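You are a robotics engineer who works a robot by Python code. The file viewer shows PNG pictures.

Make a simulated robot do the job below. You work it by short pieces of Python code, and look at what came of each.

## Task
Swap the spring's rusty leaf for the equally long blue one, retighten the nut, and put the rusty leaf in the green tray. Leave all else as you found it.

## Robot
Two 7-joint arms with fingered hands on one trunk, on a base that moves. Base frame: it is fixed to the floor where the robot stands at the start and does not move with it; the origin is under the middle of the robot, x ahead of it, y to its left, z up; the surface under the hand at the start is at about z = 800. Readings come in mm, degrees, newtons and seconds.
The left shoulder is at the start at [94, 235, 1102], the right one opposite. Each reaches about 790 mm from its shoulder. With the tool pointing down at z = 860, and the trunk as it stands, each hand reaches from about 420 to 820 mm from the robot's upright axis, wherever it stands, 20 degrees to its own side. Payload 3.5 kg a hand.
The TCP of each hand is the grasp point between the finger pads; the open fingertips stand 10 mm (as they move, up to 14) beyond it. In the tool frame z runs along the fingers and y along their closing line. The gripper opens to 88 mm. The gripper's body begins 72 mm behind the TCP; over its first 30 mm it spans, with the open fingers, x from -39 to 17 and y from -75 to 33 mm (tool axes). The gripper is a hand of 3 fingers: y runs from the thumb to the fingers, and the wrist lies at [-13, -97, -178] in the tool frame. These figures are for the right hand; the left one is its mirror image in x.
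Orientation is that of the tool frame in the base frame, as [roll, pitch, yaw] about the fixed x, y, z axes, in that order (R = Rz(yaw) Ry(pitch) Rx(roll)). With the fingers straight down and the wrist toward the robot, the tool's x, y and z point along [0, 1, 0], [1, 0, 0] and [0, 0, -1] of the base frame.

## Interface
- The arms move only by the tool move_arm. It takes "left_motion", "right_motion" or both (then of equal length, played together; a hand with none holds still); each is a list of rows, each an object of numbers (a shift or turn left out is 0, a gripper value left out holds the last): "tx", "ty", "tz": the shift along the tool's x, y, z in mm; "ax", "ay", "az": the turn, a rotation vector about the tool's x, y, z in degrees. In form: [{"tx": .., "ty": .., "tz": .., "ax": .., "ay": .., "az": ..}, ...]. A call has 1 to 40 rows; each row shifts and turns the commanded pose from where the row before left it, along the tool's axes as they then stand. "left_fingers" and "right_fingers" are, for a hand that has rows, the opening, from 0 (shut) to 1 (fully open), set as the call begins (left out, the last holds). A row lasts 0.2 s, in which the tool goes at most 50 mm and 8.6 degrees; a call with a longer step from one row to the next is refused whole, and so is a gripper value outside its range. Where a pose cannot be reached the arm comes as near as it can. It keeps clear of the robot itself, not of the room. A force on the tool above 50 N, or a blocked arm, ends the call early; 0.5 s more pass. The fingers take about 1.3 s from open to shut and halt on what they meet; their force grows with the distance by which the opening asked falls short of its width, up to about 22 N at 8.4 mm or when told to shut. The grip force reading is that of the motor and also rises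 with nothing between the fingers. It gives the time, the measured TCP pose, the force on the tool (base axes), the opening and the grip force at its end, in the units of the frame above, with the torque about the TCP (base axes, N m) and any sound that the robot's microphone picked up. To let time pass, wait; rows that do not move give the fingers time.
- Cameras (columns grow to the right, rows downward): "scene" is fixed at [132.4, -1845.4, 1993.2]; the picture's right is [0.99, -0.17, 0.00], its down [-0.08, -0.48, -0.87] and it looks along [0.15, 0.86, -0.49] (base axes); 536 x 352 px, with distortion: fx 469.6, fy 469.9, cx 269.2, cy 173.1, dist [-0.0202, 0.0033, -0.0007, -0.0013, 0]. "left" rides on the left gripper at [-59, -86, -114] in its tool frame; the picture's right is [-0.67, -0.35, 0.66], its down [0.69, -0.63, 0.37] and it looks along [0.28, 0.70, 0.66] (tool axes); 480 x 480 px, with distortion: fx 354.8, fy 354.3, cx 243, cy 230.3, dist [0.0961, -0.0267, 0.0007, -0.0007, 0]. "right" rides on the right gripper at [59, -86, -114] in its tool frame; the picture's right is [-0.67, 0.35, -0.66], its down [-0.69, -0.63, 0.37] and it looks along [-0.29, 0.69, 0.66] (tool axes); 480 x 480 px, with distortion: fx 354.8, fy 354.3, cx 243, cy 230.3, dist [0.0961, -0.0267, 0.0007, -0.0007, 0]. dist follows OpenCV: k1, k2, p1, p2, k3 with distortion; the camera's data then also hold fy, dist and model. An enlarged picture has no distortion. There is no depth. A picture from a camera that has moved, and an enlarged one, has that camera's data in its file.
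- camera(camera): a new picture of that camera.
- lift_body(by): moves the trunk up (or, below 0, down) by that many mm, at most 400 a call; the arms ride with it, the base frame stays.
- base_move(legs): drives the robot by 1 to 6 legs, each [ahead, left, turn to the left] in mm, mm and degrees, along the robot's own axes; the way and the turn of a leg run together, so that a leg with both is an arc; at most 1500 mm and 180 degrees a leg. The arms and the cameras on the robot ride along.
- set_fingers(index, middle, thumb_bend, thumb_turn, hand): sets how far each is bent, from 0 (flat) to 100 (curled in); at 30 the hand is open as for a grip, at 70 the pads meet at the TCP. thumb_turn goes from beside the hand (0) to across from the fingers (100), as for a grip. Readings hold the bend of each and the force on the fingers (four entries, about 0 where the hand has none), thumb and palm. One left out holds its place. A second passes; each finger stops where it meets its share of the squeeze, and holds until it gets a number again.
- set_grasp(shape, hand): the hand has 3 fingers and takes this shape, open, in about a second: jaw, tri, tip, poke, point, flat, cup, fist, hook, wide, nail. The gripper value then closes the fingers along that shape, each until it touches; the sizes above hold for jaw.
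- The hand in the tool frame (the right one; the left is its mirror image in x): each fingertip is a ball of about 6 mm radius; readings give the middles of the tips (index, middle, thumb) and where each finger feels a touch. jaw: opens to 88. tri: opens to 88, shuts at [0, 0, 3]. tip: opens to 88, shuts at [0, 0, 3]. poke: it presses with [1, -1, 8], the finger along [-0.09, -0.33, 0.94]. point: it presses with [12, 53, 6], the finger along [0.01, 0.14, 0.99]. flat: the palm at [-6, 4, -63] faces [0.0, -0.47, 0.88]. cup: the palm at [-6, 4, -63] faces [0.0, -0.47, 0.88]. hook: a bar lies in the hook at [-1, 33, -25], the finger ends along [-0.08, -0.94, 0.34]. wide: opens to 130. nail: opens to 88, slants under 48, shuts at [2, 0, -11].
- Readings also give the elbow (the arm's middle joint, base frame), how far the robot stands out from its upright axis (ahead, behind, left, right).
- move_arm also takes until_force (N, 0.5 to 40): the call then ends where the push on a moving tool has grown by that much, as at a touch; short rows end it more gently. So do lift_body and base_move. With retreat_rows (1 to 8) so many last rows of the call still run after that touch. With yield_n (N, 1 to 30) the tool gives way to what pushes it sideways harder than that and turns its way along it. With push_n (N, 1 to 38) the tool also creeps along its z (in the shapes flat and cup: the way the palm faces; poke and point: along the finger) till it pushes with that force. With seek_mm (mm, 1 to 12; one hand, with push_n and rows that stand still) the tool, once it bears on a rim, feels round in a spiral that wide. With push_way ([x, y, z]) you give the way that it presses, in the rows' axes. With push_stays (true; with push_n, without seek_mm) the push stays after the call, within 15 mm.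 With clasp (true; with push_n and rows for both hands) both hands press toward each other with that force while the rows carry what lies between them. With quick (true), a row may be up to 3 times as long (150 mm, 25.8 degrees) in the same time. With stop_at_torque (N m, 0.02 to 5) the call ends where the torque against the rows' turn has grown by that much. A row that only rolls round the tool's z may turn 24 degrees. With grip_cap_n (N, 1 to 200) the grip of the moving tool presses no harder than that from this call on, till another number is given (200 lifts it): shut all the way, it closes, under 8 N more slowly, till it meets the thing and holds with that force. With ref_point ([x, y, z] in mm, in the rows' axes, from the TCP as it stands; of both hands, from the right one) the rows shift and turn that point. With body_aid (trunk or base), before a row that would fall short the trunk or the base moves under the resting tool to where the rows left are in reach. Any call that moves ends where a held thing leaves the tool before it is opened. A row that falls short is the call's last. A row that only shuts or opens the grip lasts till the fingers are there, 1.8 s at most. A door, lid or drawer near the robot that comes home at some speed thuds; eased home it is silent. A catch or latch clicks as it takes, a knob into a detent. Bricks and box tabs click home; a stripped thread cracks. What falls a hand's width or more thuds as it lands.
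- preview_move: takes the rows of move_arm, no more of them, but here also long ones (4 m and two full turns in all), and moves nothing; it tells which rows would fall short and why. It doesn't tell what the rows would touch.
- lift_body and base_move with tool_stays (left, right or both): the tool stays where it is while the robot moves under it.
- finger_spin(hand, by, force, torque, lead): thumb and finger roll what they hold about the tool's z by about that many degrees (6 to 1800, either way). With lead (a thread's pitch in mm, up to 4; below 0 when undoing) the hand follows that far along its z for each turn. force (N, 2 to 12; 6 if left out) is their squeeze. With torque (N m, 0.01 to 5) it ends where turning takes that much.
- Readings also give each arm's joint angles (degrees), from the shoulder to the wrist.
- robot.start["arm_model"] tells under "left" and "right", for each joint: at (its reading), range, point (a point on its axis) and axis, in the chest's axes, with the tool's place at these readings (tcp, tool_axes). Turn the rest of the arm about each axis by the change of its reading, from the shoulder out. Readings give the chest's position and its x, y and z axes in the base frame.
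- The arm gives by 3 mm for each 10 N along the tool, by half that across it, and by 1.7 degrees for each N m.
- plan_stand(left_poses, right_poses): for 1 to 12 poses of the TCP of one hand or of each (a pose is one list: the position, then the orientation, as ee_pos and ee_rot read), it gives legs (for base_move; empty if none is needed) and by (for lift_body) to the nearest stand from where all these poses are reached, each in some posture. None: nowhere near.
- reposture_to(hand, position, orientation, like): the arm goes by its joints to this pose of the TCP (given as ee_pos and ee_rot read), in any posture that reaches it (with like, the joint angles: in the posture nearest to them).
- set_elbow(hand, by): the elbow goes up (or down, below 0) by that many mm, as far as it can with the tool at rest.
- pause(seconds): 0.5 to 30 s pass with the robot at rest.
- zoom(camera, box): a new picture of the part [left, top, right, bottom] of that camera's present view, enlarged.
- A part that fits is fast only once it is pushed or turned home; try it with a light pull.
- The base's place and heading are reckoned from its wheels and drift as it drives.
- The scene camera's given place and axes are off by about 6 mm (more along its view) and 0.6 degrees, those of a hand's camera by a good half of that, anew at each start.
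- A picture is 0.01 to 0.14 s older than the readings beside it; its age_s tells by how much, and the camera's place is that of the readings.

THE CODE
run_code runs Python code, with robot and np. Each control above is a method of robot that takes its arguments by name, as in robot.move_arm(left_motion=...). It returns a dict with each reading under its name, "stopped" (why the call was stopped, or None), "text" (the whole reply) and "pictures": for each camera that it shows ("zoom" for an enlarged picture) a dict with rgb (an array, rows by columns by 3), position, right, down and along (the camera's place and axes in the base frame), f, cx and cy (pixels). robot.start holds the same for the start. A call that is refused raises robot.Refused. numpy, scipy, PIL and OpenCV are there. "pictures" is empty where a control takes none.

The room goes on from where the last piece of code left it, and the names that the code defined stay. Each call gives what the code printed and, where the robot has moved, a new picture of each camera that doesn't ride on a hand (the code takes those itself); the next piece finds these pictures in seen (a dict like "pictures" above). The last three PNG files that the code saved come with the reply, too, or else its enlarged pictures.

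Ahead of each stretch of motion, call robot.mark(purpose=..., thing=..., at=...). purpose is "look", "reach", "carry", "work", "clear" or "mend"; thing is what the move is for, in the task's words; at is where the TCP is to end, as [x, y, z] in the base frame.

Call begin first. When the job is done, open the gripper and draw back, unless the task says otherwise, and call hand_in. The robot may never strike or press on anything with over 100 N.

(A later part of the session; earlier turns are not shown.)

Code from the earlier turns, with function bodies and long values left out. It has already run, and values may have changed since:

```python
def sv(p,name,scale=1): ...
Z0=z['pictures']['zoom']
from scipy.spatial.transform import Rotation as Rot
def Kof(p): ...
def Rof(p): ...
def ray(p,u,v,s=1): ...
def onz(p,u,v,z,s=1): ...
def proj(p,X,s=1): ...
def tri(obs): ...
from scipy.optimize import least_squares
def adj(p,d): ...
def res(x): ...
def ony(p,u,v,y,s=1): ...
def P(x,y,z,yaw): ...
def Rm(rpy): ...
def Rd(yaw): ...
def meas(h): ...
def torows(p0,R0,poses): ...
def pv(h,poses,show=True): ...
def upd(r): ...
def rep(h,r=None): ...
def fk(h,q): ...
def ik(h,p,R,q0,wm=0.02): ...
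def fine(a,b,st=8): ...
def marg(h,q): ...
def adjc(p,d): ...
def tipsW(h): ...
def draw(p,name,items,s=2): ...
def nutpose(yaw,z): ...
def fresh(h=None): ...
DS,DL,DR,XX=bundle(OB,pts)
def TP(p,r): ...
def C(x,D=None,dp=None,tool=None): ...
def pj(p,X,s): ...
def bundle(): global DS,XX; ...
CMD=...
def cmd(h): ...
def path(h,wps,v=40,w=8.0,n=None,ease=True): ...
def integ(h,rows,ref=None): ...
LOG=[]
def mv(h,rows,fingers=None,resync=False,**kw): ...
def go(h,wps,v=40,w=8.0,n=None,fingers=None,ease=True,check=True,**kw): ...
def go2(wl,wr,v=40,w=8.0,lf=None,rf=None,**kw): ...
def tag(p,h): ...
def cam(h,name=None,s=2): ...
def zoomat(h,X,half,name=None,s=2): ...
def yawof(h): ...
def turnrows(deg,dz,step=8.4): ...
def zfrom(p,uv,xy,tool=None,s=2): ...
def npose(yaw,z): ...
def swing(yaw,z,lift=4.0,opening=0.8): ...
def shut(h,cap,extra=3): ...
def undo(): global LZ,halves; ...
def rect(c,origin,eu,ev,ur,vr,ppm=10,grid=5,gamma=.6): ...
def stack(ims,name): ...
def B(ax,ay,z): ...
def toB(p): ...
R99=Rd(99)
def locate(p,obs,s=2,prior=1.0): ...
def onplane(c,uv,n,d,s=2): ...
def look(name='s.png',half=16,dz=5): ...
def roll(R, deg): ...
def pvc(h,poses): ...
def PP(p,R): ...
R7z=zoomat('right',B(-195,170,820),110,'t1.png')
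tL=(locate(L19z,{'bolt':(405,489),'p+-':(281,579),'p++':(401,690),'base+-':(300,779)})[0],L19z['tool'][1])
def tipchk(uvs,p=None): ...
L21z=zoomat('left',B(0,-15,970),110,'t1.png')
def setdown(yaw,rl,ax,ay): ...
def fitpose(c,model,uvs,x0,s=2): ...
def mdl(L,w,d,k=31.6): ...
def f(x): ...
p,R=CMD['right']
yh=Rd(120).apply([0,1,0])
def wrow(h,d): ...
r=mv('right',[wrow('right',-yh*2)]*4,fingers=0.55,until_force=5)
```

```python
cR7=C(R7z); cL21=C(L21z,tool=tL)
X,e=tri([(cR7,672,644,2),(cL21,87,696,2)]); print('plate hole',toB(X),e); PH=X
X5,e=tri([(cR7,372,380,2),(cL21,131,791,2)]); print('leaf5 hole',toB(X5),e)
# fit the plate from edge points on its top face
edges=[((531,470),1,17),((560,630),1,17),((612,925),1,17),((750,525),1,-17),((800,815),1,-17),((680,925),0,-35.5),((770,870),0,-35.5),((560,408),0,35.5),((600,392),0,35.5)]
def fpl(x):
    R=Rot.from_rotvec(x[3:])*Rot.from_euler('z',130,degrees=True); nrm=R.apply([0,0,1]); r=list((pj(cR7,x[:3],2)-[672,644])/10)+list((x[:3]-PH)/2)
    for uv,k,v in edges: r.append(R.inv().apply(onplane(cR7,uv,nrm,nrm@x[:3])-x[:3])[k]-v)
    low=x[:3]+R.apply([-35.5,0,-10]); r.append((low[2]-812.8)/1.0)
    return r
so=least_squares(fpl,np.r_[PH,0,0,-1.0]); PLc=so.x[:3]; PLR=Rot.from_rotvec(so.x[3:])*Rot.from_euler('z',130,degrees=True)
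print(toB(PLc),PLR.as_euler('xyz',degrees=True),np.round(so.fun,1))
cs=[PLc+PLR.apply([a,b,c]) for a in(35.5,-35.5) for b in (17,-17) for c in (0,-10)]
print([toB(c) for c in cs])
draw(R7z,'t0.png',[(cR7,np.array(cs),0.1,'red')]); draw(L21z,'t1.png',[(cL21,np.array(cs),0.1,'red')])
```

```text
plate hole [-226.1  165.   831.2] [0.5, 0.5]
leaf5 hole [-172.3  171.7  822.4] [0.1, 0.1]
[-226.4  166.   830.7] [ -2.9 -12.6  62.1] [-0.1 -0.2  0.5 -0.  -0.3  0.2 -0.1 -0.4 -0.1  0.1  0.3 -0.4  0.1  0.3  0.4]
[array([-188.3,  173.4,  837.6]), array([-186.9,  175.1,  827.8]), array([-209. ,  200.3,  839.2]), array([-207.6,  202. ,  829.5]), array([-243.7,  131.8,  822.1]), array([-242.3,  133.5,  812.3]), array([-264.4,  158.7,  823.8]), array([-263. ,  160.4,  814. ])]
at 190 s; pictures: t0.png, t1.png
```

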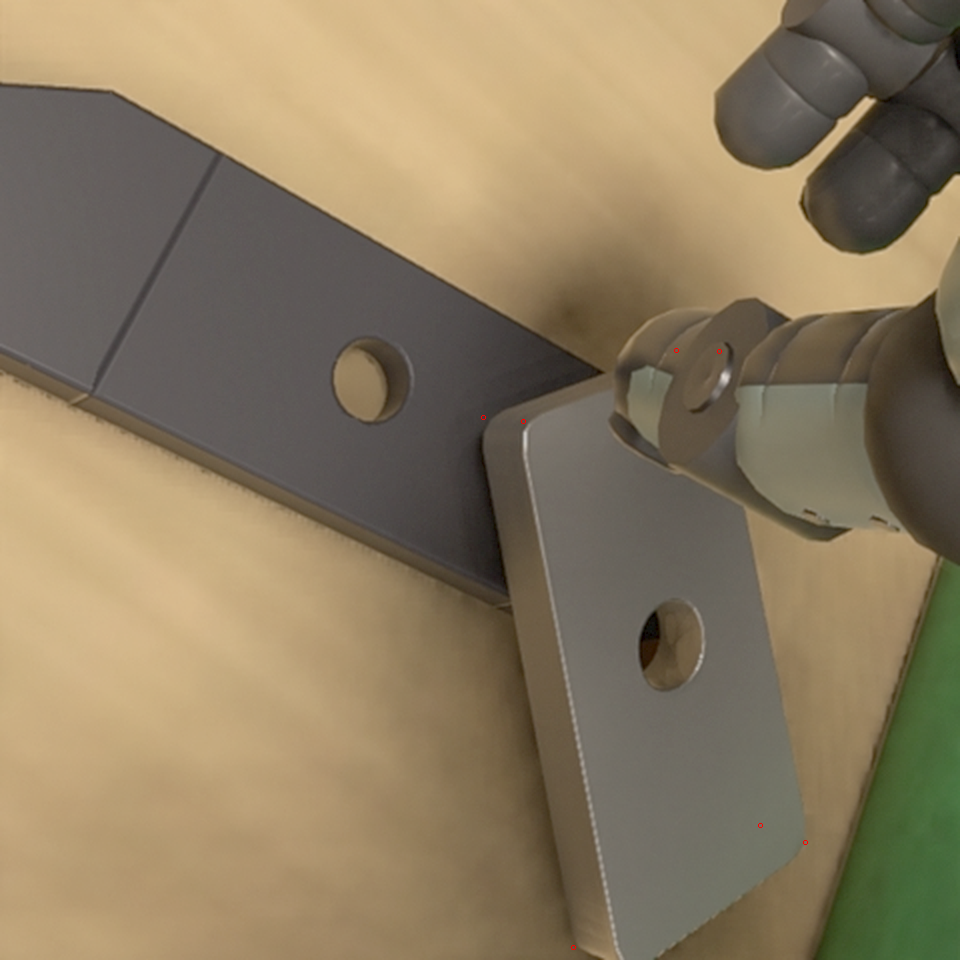

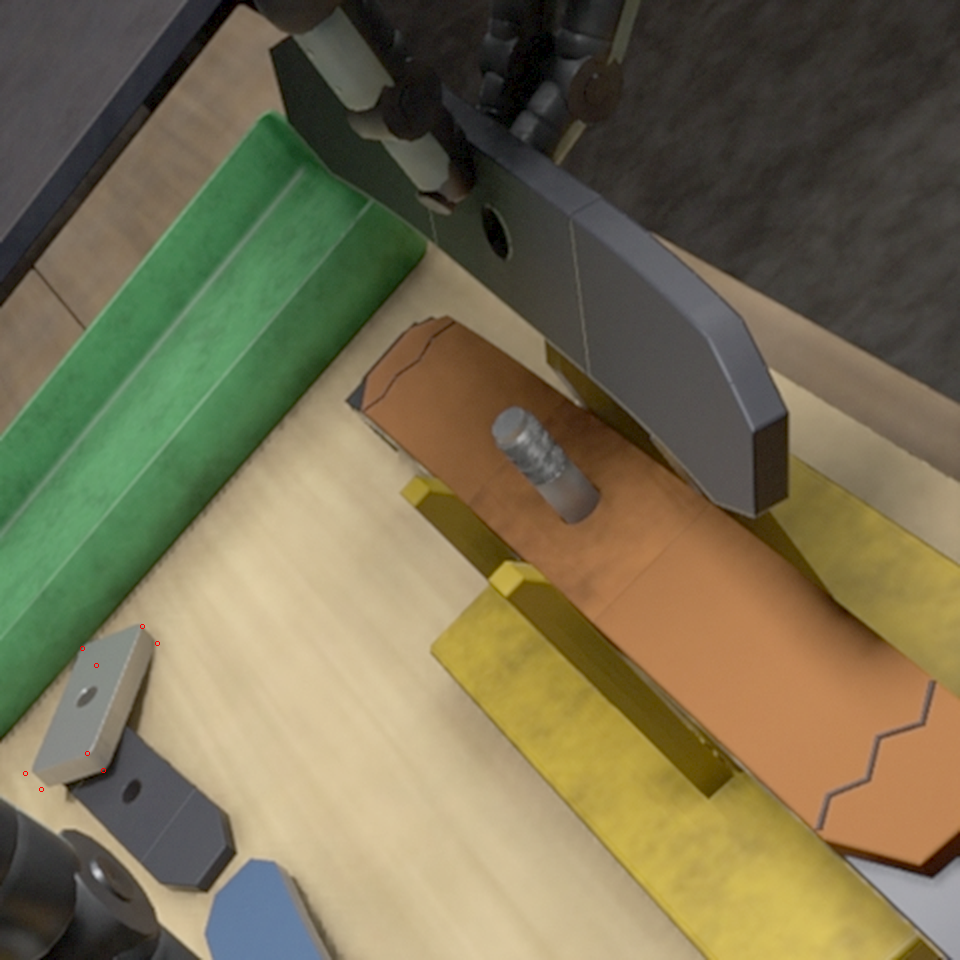

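```python
Rp=PLR*Rm([180,0,0]); Gp=PLc+Rp.apply([1.5,0.4,1.5])
OFFR=np.array([0,-0.3,1.0])
robot.mark(purpose='mend',thing='plate, lying on the top leaf',at=Gp.tolist())
p,R=CMD['right']
r=go('right',[(p-R.apply([0,0,25])+[0,0,12],R),(B(-200,205,895),Rot.from_rotvec((Rp*R.inv()).as_rotvec()*0.55)*R),(Gp+OFFR-Rp.apply([0,0,35]),Rp)],v=30,fingers=0.58)
R14z=zoomat('right',PLc,100)
cs=[PLc+PLR.apply([a,b,c]) for a in(35.5,0,-35.5) for b in (17,0,-17) for c in (0,)]
draw(R14z,'t0.png',[(C(R14z),np.array(cs),0.1,'red')]); R14=cam('right','t1.png')
```

```text
Traceback (most recent call last):
  File "code64", line 6, in <module>
    r=go('right',[(p-R.apply([0,0,25])+[0,0,12],R),(B(-200,205,895),Rot.from_rotvec((Rp*R.inv()).as_rotvec()*0.55)*R),(Gp+OFFR-Rp.apply([0,0,35]),Rp)],v=30,fingers=0.58)
  File "code22", line 41, in go
    if 'every row is in reach' not in t: raise RuntimeError(t)
                                         ^^^^^^^^^^^^^^^^^^^^^
RuntimeError: right hand would fall short: row 4, 5, 6, 7, 8, 9, 10, 11 (row 4: joint 5 at its end (1 is at the shoulder); short by 5.0 mm and 3.0 degrees; another posture of the arm reaches the last pose; with body_aid the robot looks for a place from which the rows are in reach)
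right fingertips at the last pose, as now bent (base frame): [[589.0, -167.0, 864.0], [582.0, -180.0, 861.0], [532.0, -143.0, 862.0]]
at 190 s; pictures: scene
```

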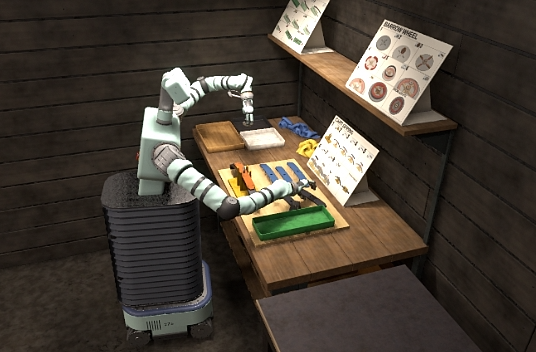

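```python
p,R=CMD['right']
Rv=Rd(62)
for frac in (1,0.5,0):
    Rq=Rot.from_rotvec((Rp*Rv.inv()).as_rotvec()*frac)*Rv
    wps=[(p+[-4,-3,22],Rot.from_rotvec((Rd(118)*R.inv()).as_rotvec()*0.25)*R),(B(-180,235,900),Rd(112)),(B(-215,180,895),Rd(80)),(Gp+OFFR-Rq.apply([0,0,35]),Rq),(Gp+OFFR,Rq)]
    rows=path('right',wps,v=30); print(frac,len(rows),robot.preview_move(right_motion=rows)['text'].split('\n')[0][:200])
    q_,e=ik('right',Gp,Rq,np.array([87.7,63.0,-86.0,97.7,-139.6,56.9,-133.1]),wm=0.005); print(q_,e)
```

```text
1 14 every row is in reach
[  99.7   64.1 -108.   101.4 -152.2   61.   -78.5] 0.01198637743292474
0.5 14 every row is in reach
[ 102.9   60.7 -110.4   98.5 -146.1   64.7  -85.9] 0.007954254271342998
0 13 every row is in reach
[ 104.7   57.3 -111.5   95.  -141.2   69.2  -93.8] 0.005477075519829833
at 190 s; pictures: scene
```

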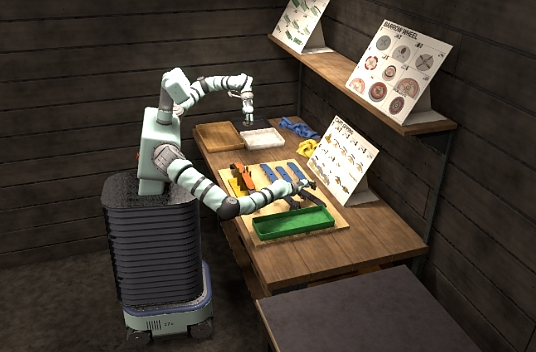

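```python
wps=[(p+[-4,-3,22],Rot.from_rotvec((Rd(118)*R.inv()).as_rotvec()*0.25)*R),(B(-180,235,900),Rd(112)),(B(-215,180,890),Rd(80)),(Gp+OFFR-Rp.apply([0,0,28]),Rp)]
r=go('right',wps,v=30,fingers=0.58)
R14z=zoomat('right',PLc,100)
cs=[PLc+PLR.apply([a,b,c]) for a in(35.5,0,-35.5) for b in (17,0,-17) for c in (0,)]
draw(R14z,'t0.png',[(C(R14z),np.array(cs),0.1,'red')]); R14=cam('right','t1.png'); print(r['right_fingertips'])
```

```text
right t 193.3 stop None pos [560.9, -156.2, 858.3] rot [177.5, -12.9, 62.2] F [0.0, 0.6, 0.4] T [-0.03, 0.0, 0.0] w 49.6 g 0.0 ff [0.1, 0.0, 0.0, 0.0, 0.0, 0.0]
   meas-cmd [1.4 0.8 0.5] [0.4 0.2 0.2] joints [85.1, 69.4, -82.9, 105.1, -155.2, 73.4, -96.4]
[[4.8, 31.7, 3.1], [-10.4, 32.2, 3.1], [-1.0, -31.8, 2.0]]
at 193 s; pictures: scene, t0.png, t1.png
```

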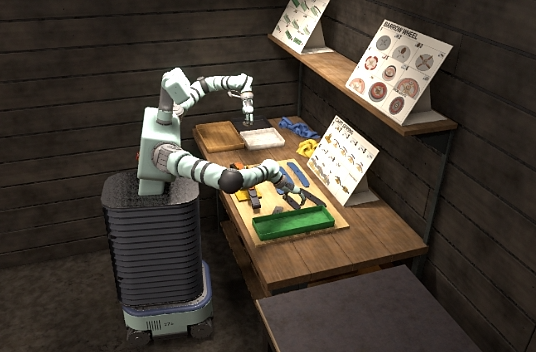

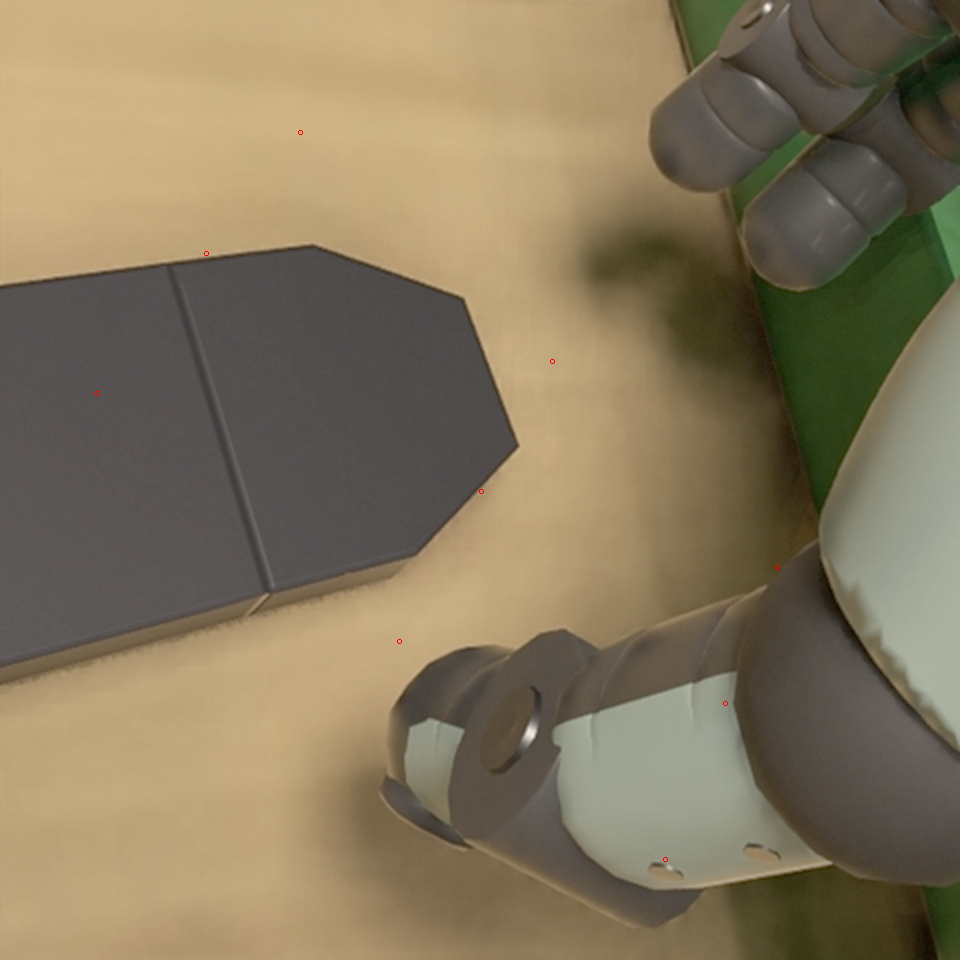

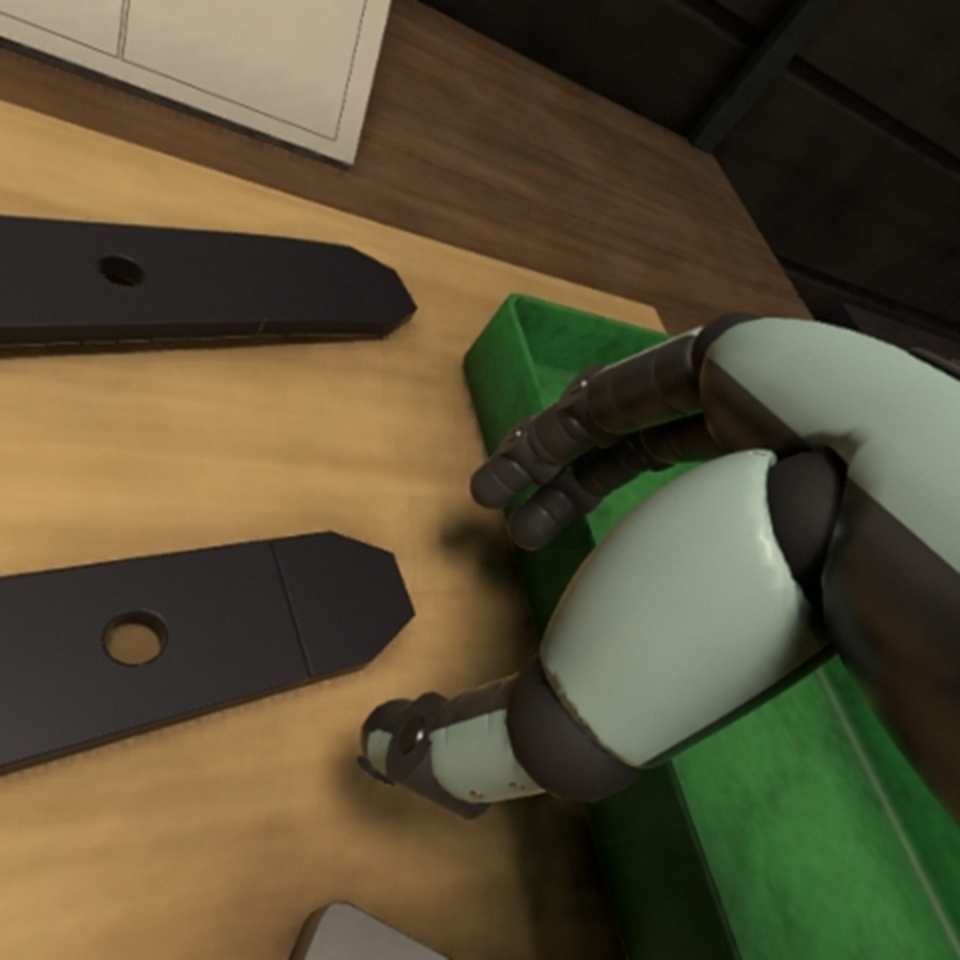

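```python
print(LOG[-1][-900:])
S=zoomat('scene',B(-190,130,820),34,'s.png',2.5)
L22=cam('left'); L22z=zoomat('left',B(-170,120,830),80,'t1.png')
```

```text
9.8, 2.5]]
left_joint angles: [87.5, 80.5, -51.2, 109.4, 146.6, -84.2, -5.2]
left_elbow: [211.8, 570.7, 1154.9]
right_ee_pos: [560.9, -156.2, 858.3]
right_ee_rot: [177.5, -12.9, 62.2]
right_wrist_force: [0.0, 0.6, 0.4]
right_torque: [-0.03, 0.0, 0.0]
right_width: 49.6
right_gripper_force: 0.0
right_shape: jaw
right_bend: [47.0, 47.0, 49.0, 100.0]
right_finger forces: [0.1, 0.0, 0.0, 0.0, 0.0, 0.0]
right_fingertips: [[4.8, 31.7, 3.1], [-10.4, 32.2, 3.1], [-1.0, -31.8, 2.0]]
right_joint angles: [85.1, 69.4, -82.9, 105.1, -155.2, 73.4, -96.4]
right_elbow: [258.8, -359.2, 1113.2]
right joints allow a turn about the tool's z of: [180.0, -50.0]
trunk travel left (down, up): [-176.0, 278.0]
robot x, y, heading: [-51.3, 88.7, 0.4]
stands out: [656.0, 263.0, 545.0, 522.0]
chest position: [-13.9, 89.5, 1096.5]
chest axes: [[0.9783, 0.0019, -0.207], [-0.0019, 1.0, -0.0001], [0.207, 0.0005, 0.9783]]
at 193 s; pictures: s.png, t1.png
```

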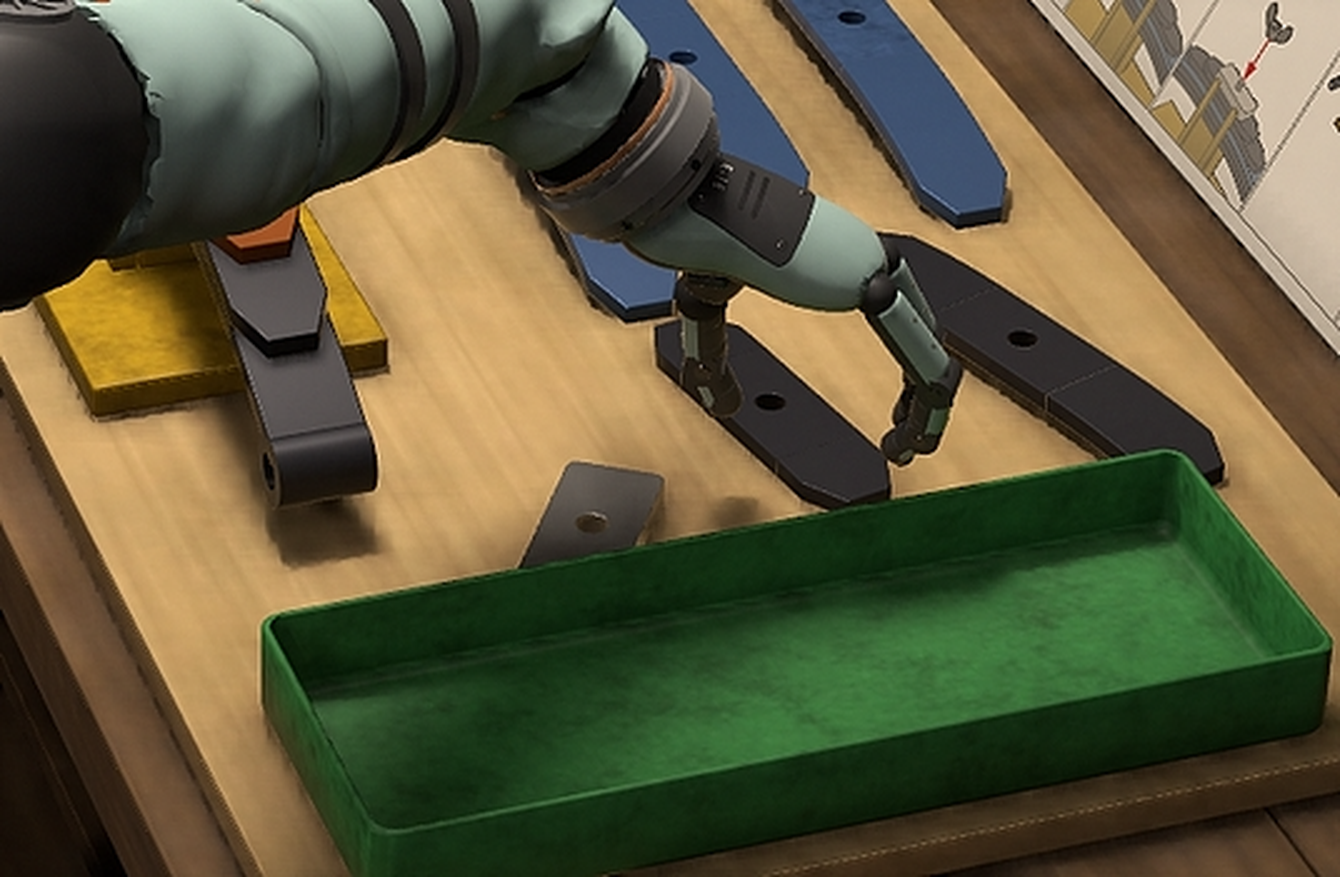

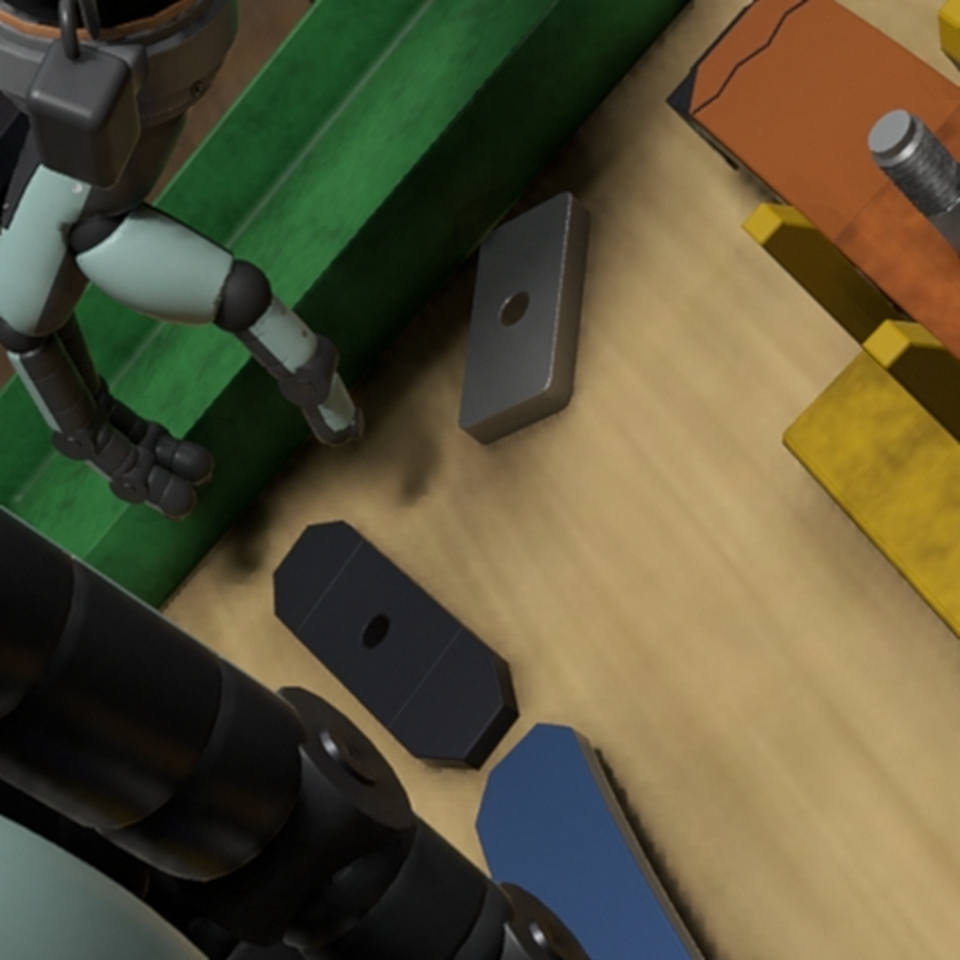

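```python
print('tray corners',proj(C(S),np.array([XX['tray1'],XX['tray2']]),2.5),'b1',proj(C(S),XX['b1near'],2.5))
cL22=C(L22z,tool=tL); print(toB(onz(cL22,514,308,822.5,2)),toB(onz(C(S),591,522,822.5,2.5)))
tgt=B(0.5,0.3,907)
robot.mark(purpose='reach',thing='rusty leaf',at=tgt.tolist())
p,R=CMD['right']
r=go('right',[(p+[-3,3,45],Rd(68)),(B(-110,85,965),Rd(88)),(B(0.5,0.3,972)+OFFR,R99),(B(0.5,0.3,925)+OFFR,R99)],v=35)
R15z=zoomat('right',B(0,0,915),100)
draw(R15z,'t0.png',[(C(R15z),np.array([XX[k] for k in ('bolt','p--','p-+','p+-','p++')]),0.1,'red')]); print(r['right_fingertips'])
```

```text
tray corners [[378.7 833. ]
 [263.8 620.6]] b1 [[647.6 305.6]]
[-228.3   85.2  822.5] [-225.2   85.7  822.5]
right t 196.5 stop None pos [362.8, 43.6, 929.1] rot [-179.7, -0.3, 99.1] F [-0.2, 0.6, 0.5] T [0.02, 0.01, -0.02] w 49.6 g 0.0 ff [0.0, 0.0, 0.1, 0.0, 0.1, 0.0]
   meas-cmd [-0.3 -0.9  3.1] [0.2 0.3 0.1] joints [108.8, 52.0, -86.9, 136.5, -151.8, 97.9, -104.7]
[[4.8, 31.7, 3.1], [-10.4, 32.2, 3.1], [-1.0, -31.8, 2.0]]
at 197 s; pictures: scene, t0.png
```

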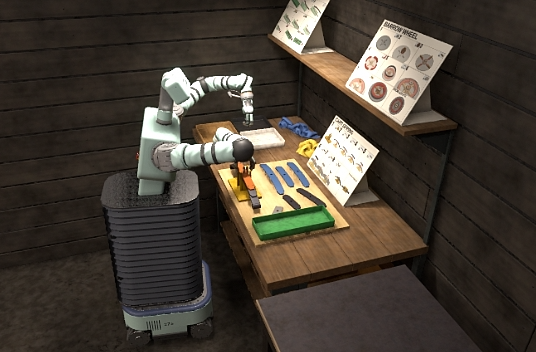

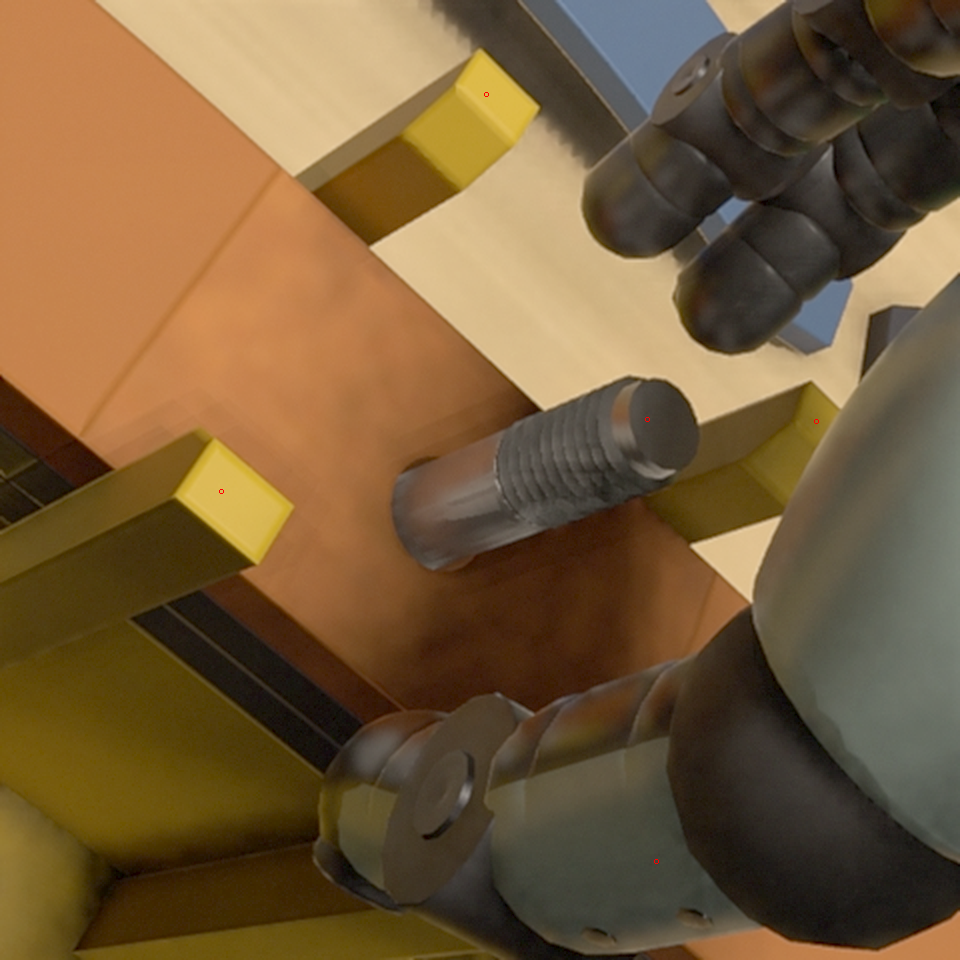

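```python
t=locate(R15z,{'p++':(497,97),'p-+':(235,501),'bolt':(663,424)},prior=0.3); print(toB(t[0]),t[1],toB(CMD['right'][0]))
OFFR=CMD['right'][0]-t[0]; print(OFFR)
r=go('right',[(tgt+OFFR,R99)],v=6,until_force=3)
R16z=zoomat('right',B(0,0,910),110)
pe=CMD['right'][0]-OFFR; TW=pe+CMD['right'][1].apply(np.array(r['right_fingertips']))
print([toB(x) for x in TW])
draw(R16z,'t0.png',[(C(R16z,tool=(pe,R16z['tool'][1])),np.array([XX[k] for k in ('bolt','p--','p-+','p+-','p++')]),0.1,'red')])
L23z=zoomat('left',B(0,0,910),55); draw(L23z,'t1.png',[(C(L23z,tool=tL),TW,6,'lime'),(C(L23z,tool=tL),np.array([XX[k] for k in ('bolt','p--','p-+','p+-','p++')]),0.1,'red')])
```

```text
[  0.    0.5 927.5] [ 1.3  0.6 -1.1 -1.9  0.   1.6] [  0.2   0.3 926. ]
[-0.3  0.2 -1.5]
right t 198.4 stop None pos [362.8, 44.2, 907.0] rot [-179.7, -0.1, 99.5] F [-0.9, 0.1, -0.1] T [-0.01, 0.01, -0.02] w 49.6 g 0.0 ff [0.1, 0.0, 0.0, 0.0, 0.1, 0.0]
   meas-cmd [-0.1 -0.8  1.5] [0.1 0.3 0.5] joints [106.6, 50.7, -89.4, 136.2, -155.6, 96.9, -103.2]
[array([  5.3,  32. , 903.9]), array([ -9.9,  32.5, 903.9]), array([ -0.5, -31.5, 905. ])]
at 198 s; pictures: scene, t0.png, t1.png
```

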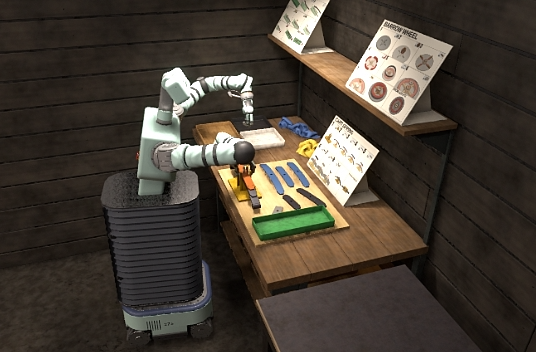

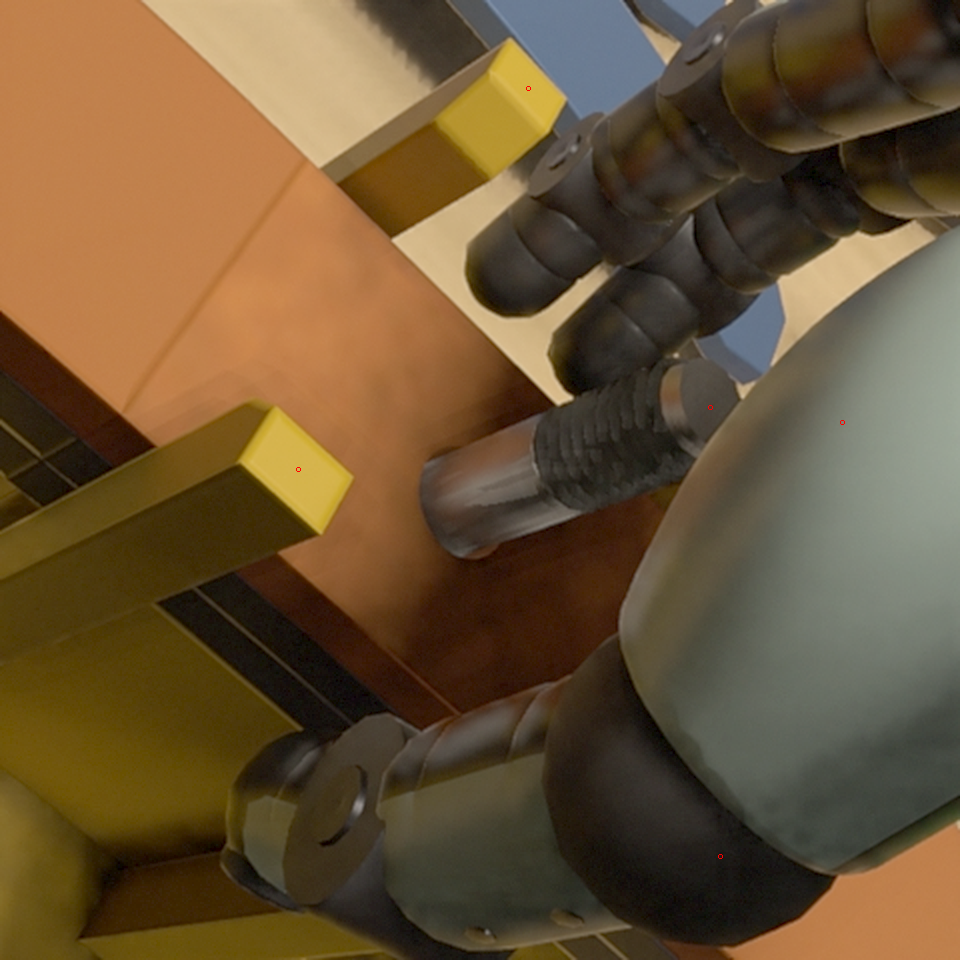

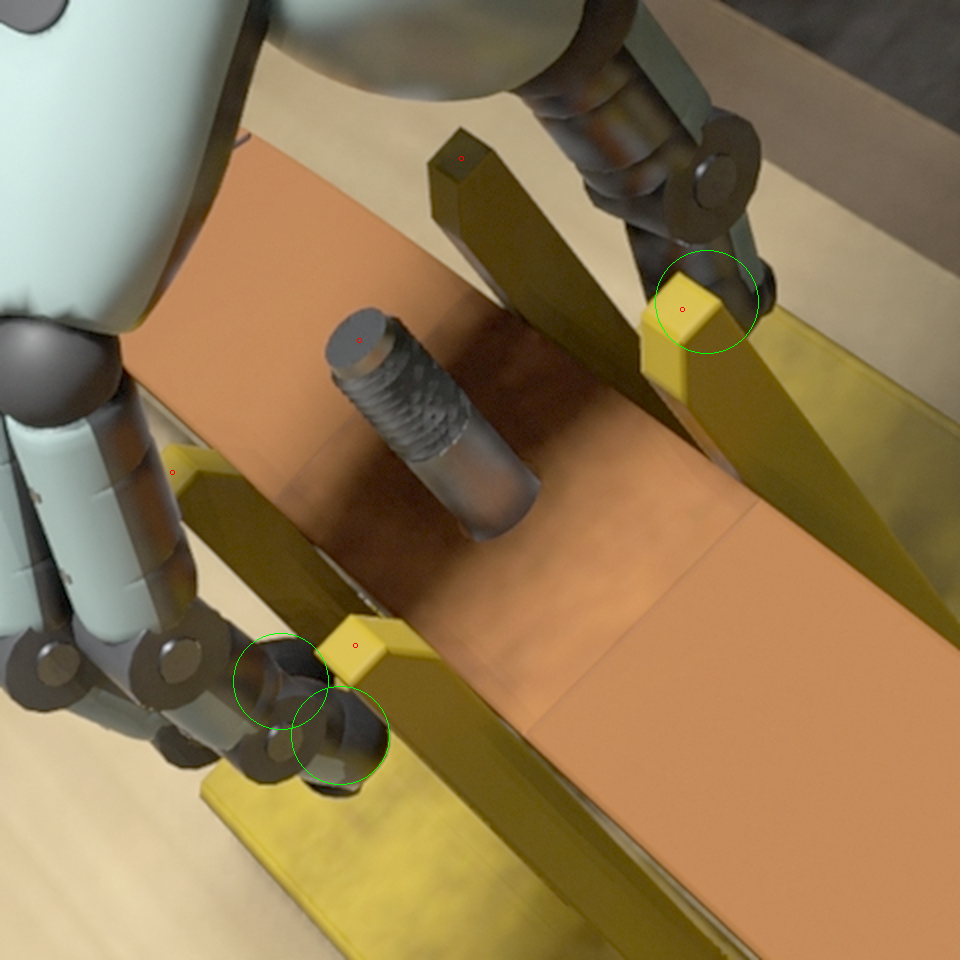

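```python
def grip(h,cap,rows=None):
    r=mv(h,rows or [{}],fingers=0.0,grip_cap_n=cap)
    for i in range(5):
        ff=r[h+'_finger forces']
        if ff[4]>0.7*cap: break
        r=upd(robot.pause(seconds=0.5))
    rep(h,r); print('   tips',r[h+'_fingertips'],'touch',r.get(h+'_touch')); return r
r=grip('right',16,[dict(tz=0.4)])
R17a=zoomat('right',meas('right')[0],130)
robot.mark(purpose='carry',thing='rusty leaf',at=[530,-275,838])
r=mv('right',[dict(tz=-1),dict(tz=-2),dict(tz=-3),dict(tz=-3),dict(tz=-2),{},{}])
print(r['right_fingertips'],r.get('right_touch'),r.get('right_mean force'))
R17z=zoomat('right',meas('right')[0],130); 
sv(R17a,'t0.png',2); sv(R17z,'t1.png',2); L24z=zoomat('left',B(40,0,910),110,'t2.png')
```

```text
right t 199.7 stop None pos [364.1, 44.8, 906.9] rot [-179.7, -0.1, 99.5] F [0.9, -0.5, -0.1] T [0.02, -0.01, 0.02] w 31.2 g 15.5 ff [6.0, 2.8, 0.1, 0.0, 8.8, 0.0]
   meas-cmd [ 1.2 -0.2  1.8] [0.1 0.3 0.5] joints [106.6, 50.7, -89.4, 136.2, -155.7, 96.9, -103.2]
right t 200.2 stop None pos [364.2, 44.7, 907.0] rot [-179.7, -0.1, 99.5] F [1.2, 0.0, 1.1] T [0.02, -0.02, 0.01] w 28.6 g 15.8 ff [9.4, 5.9, 0.0, 0.0, 15.2, 0.0]
   tips [[4.6, 19.6, 3.0], [-9.7, 19.9, 2.4], [0.0, -22.3, 1.8]] touch [[5.3, 17.0, 3.1], [-8.6, 17.2, 3.9], [-0.2, -18.0, 1.9]]
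right t 201.6 stop None pos [364.8, 44.8, 917.2] rot [-179.7, -0.1, 99.4] F [0.0, -0.3, -5.4] T [-0.02, 0.02, -0.04] w 27.8 g 16.4 ff [9.2, 5.3, 0.1, 0.0, 14.9, 0.0]
   meas-cmd [ 1.9 -0.2  1.1] [0.1 0.3 0.4] joints [107.8, 51.5, -88.3, 136.4, -153.6, 97.0, -104.0]
[[4.6, 19.6, 3.0], [-9.2, 19.1, 4.4], [1.1, -22.6, 2.2]] [[4.6, 17.0, 2.2], [-8.5, 17.0, 3.6], [1.4, -17.6, 1.7]] [0.11, 0.2, -4.83]
at 202 s; pictures: scene, t0.png, t1.png, t2.png
```

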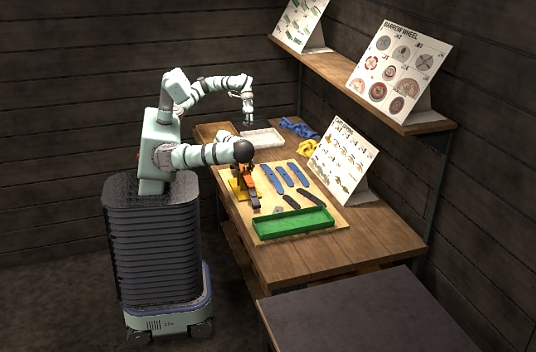

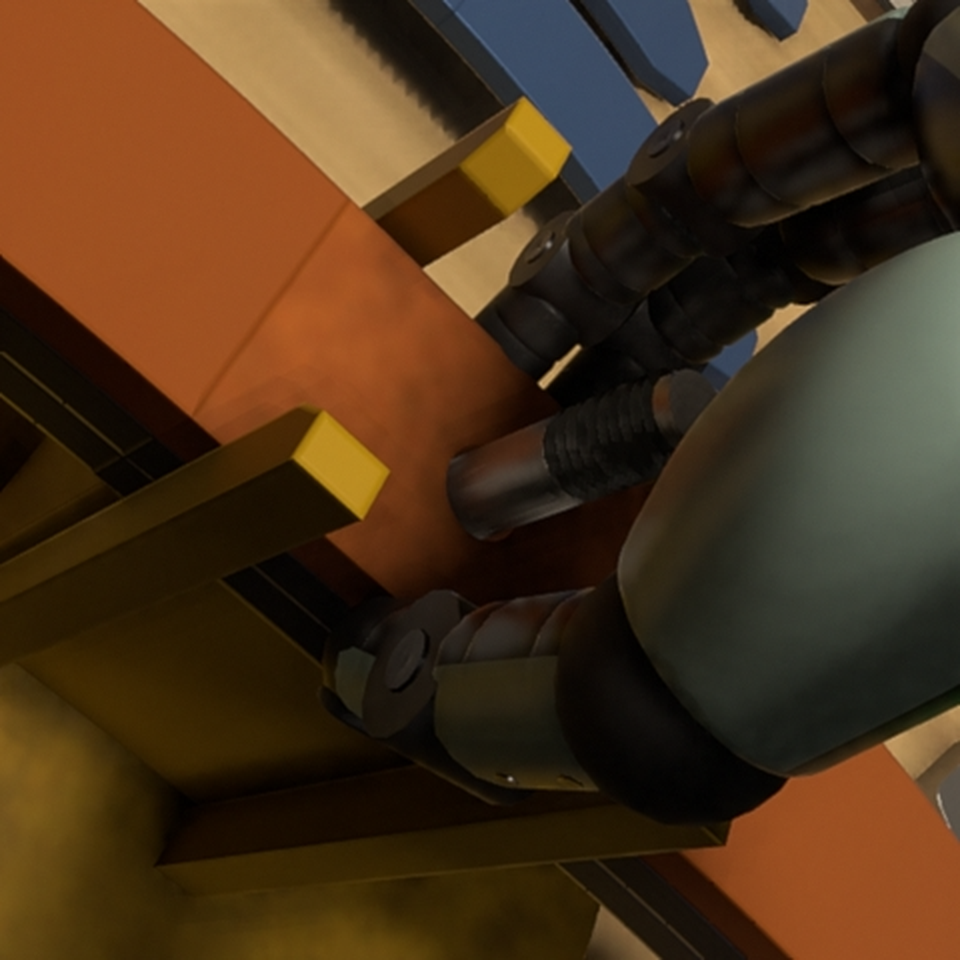

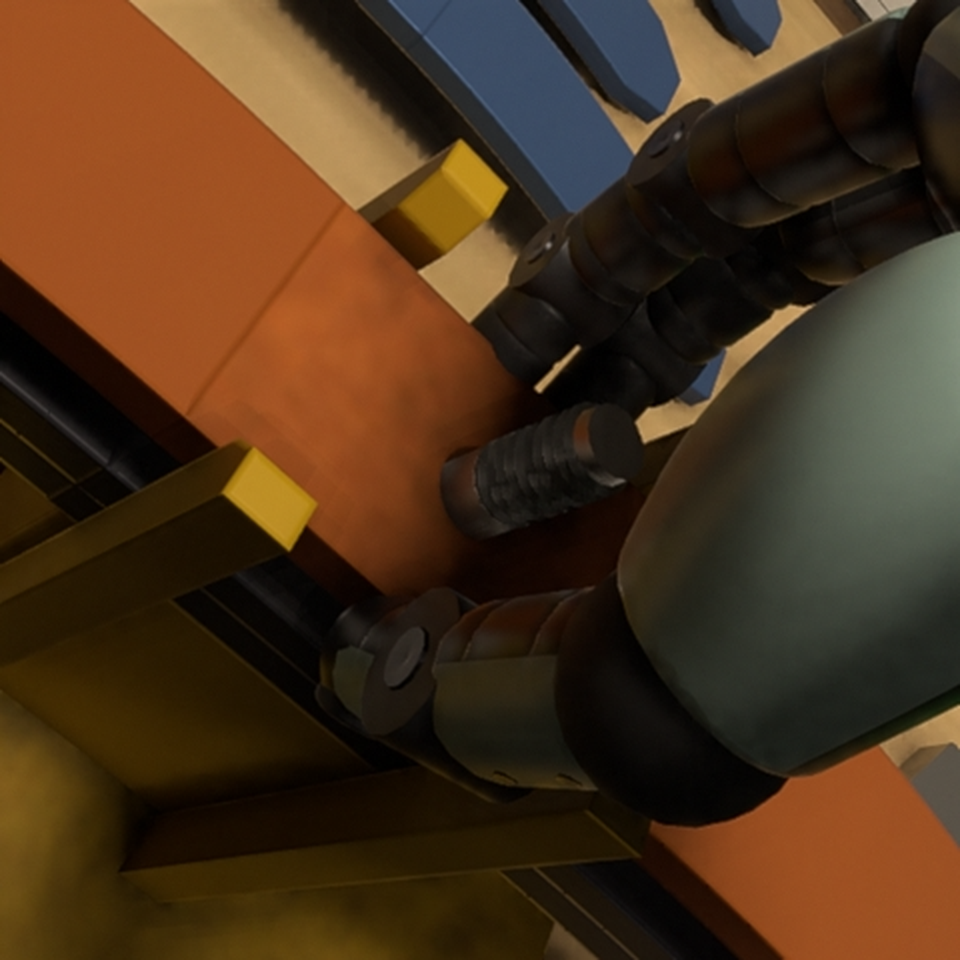

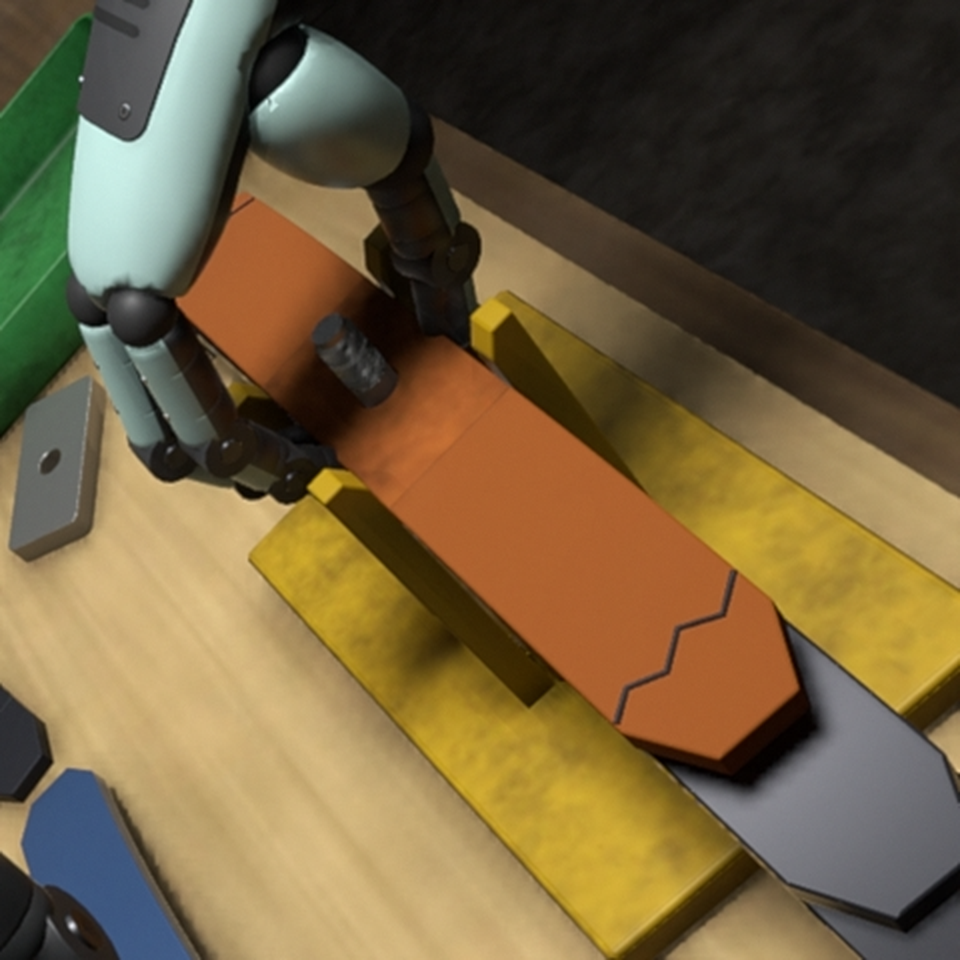

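```python
r=mv('right',[dict(tz=-t) for t in (3,6,8,8,7,4)])
print(r['right_fingertips'],r.get('right_touch'))
R18z=zoomat('right',meas('right')[0],130,'t1.png'); R18=cam('right','t0.png')
A0=C(Z0)
tc=[onz(A0,u,v,847.5) for u,v in [(172,301),(146,249),(372,208),(410,254)]]; print([toB(x) for x in tc])
cS=C(S); tc=[onz(cS,u,v,847.5,2.5) for u,v in [(378,833),(262,618),(1180,447),(1337,650)]]; print([toB(x) for x in tc],toB(np.mean(tc,0)))
```

```text
right t 203.2 stop None pos [363.2, 44.7, 953.2] rot [-179.6, -0.1, 99.5] F [-0.6, -0.5, -4.3] T [-0.01, -0.03, -0.02] w 27.7 g 15.9 ff [9.1, 5.8, 0.0, 0.1, 15.0, 0.0]
   meas-cmd [ 0.3 -0.3  1.1] [0.  0.4 0.5] joints [111.8, 54.0, -84.3, 136.3, -146.5, 97.6, -107.2]
[[4.6, 19.6, 3.0], [-9.2, 20.5, 3.1], [-0.1, -21.7, 2.1]] [[4.6, 16.9, 3.0], [-9.7, 16.6, 3.2], [-0.4, -18.1, 2.3]]
[array([-397.7,  -51.4,  847.5]), array([-280.1,  -48.9,  847.5]), array([-284.8,  275.7,  847.5]), array([-400. ,  277.4,  847.5])]
[array([-398.9,  -48.1,  847.5]), array([-277.9,  -48. ,  847.5]), array([-280. ,  279.2,  847.5]), array([-404.5,  277.5,  847.5])] [-340.3  115.1  847.5]
at 203 s; pictures: scene, t1.png, t0.png
```

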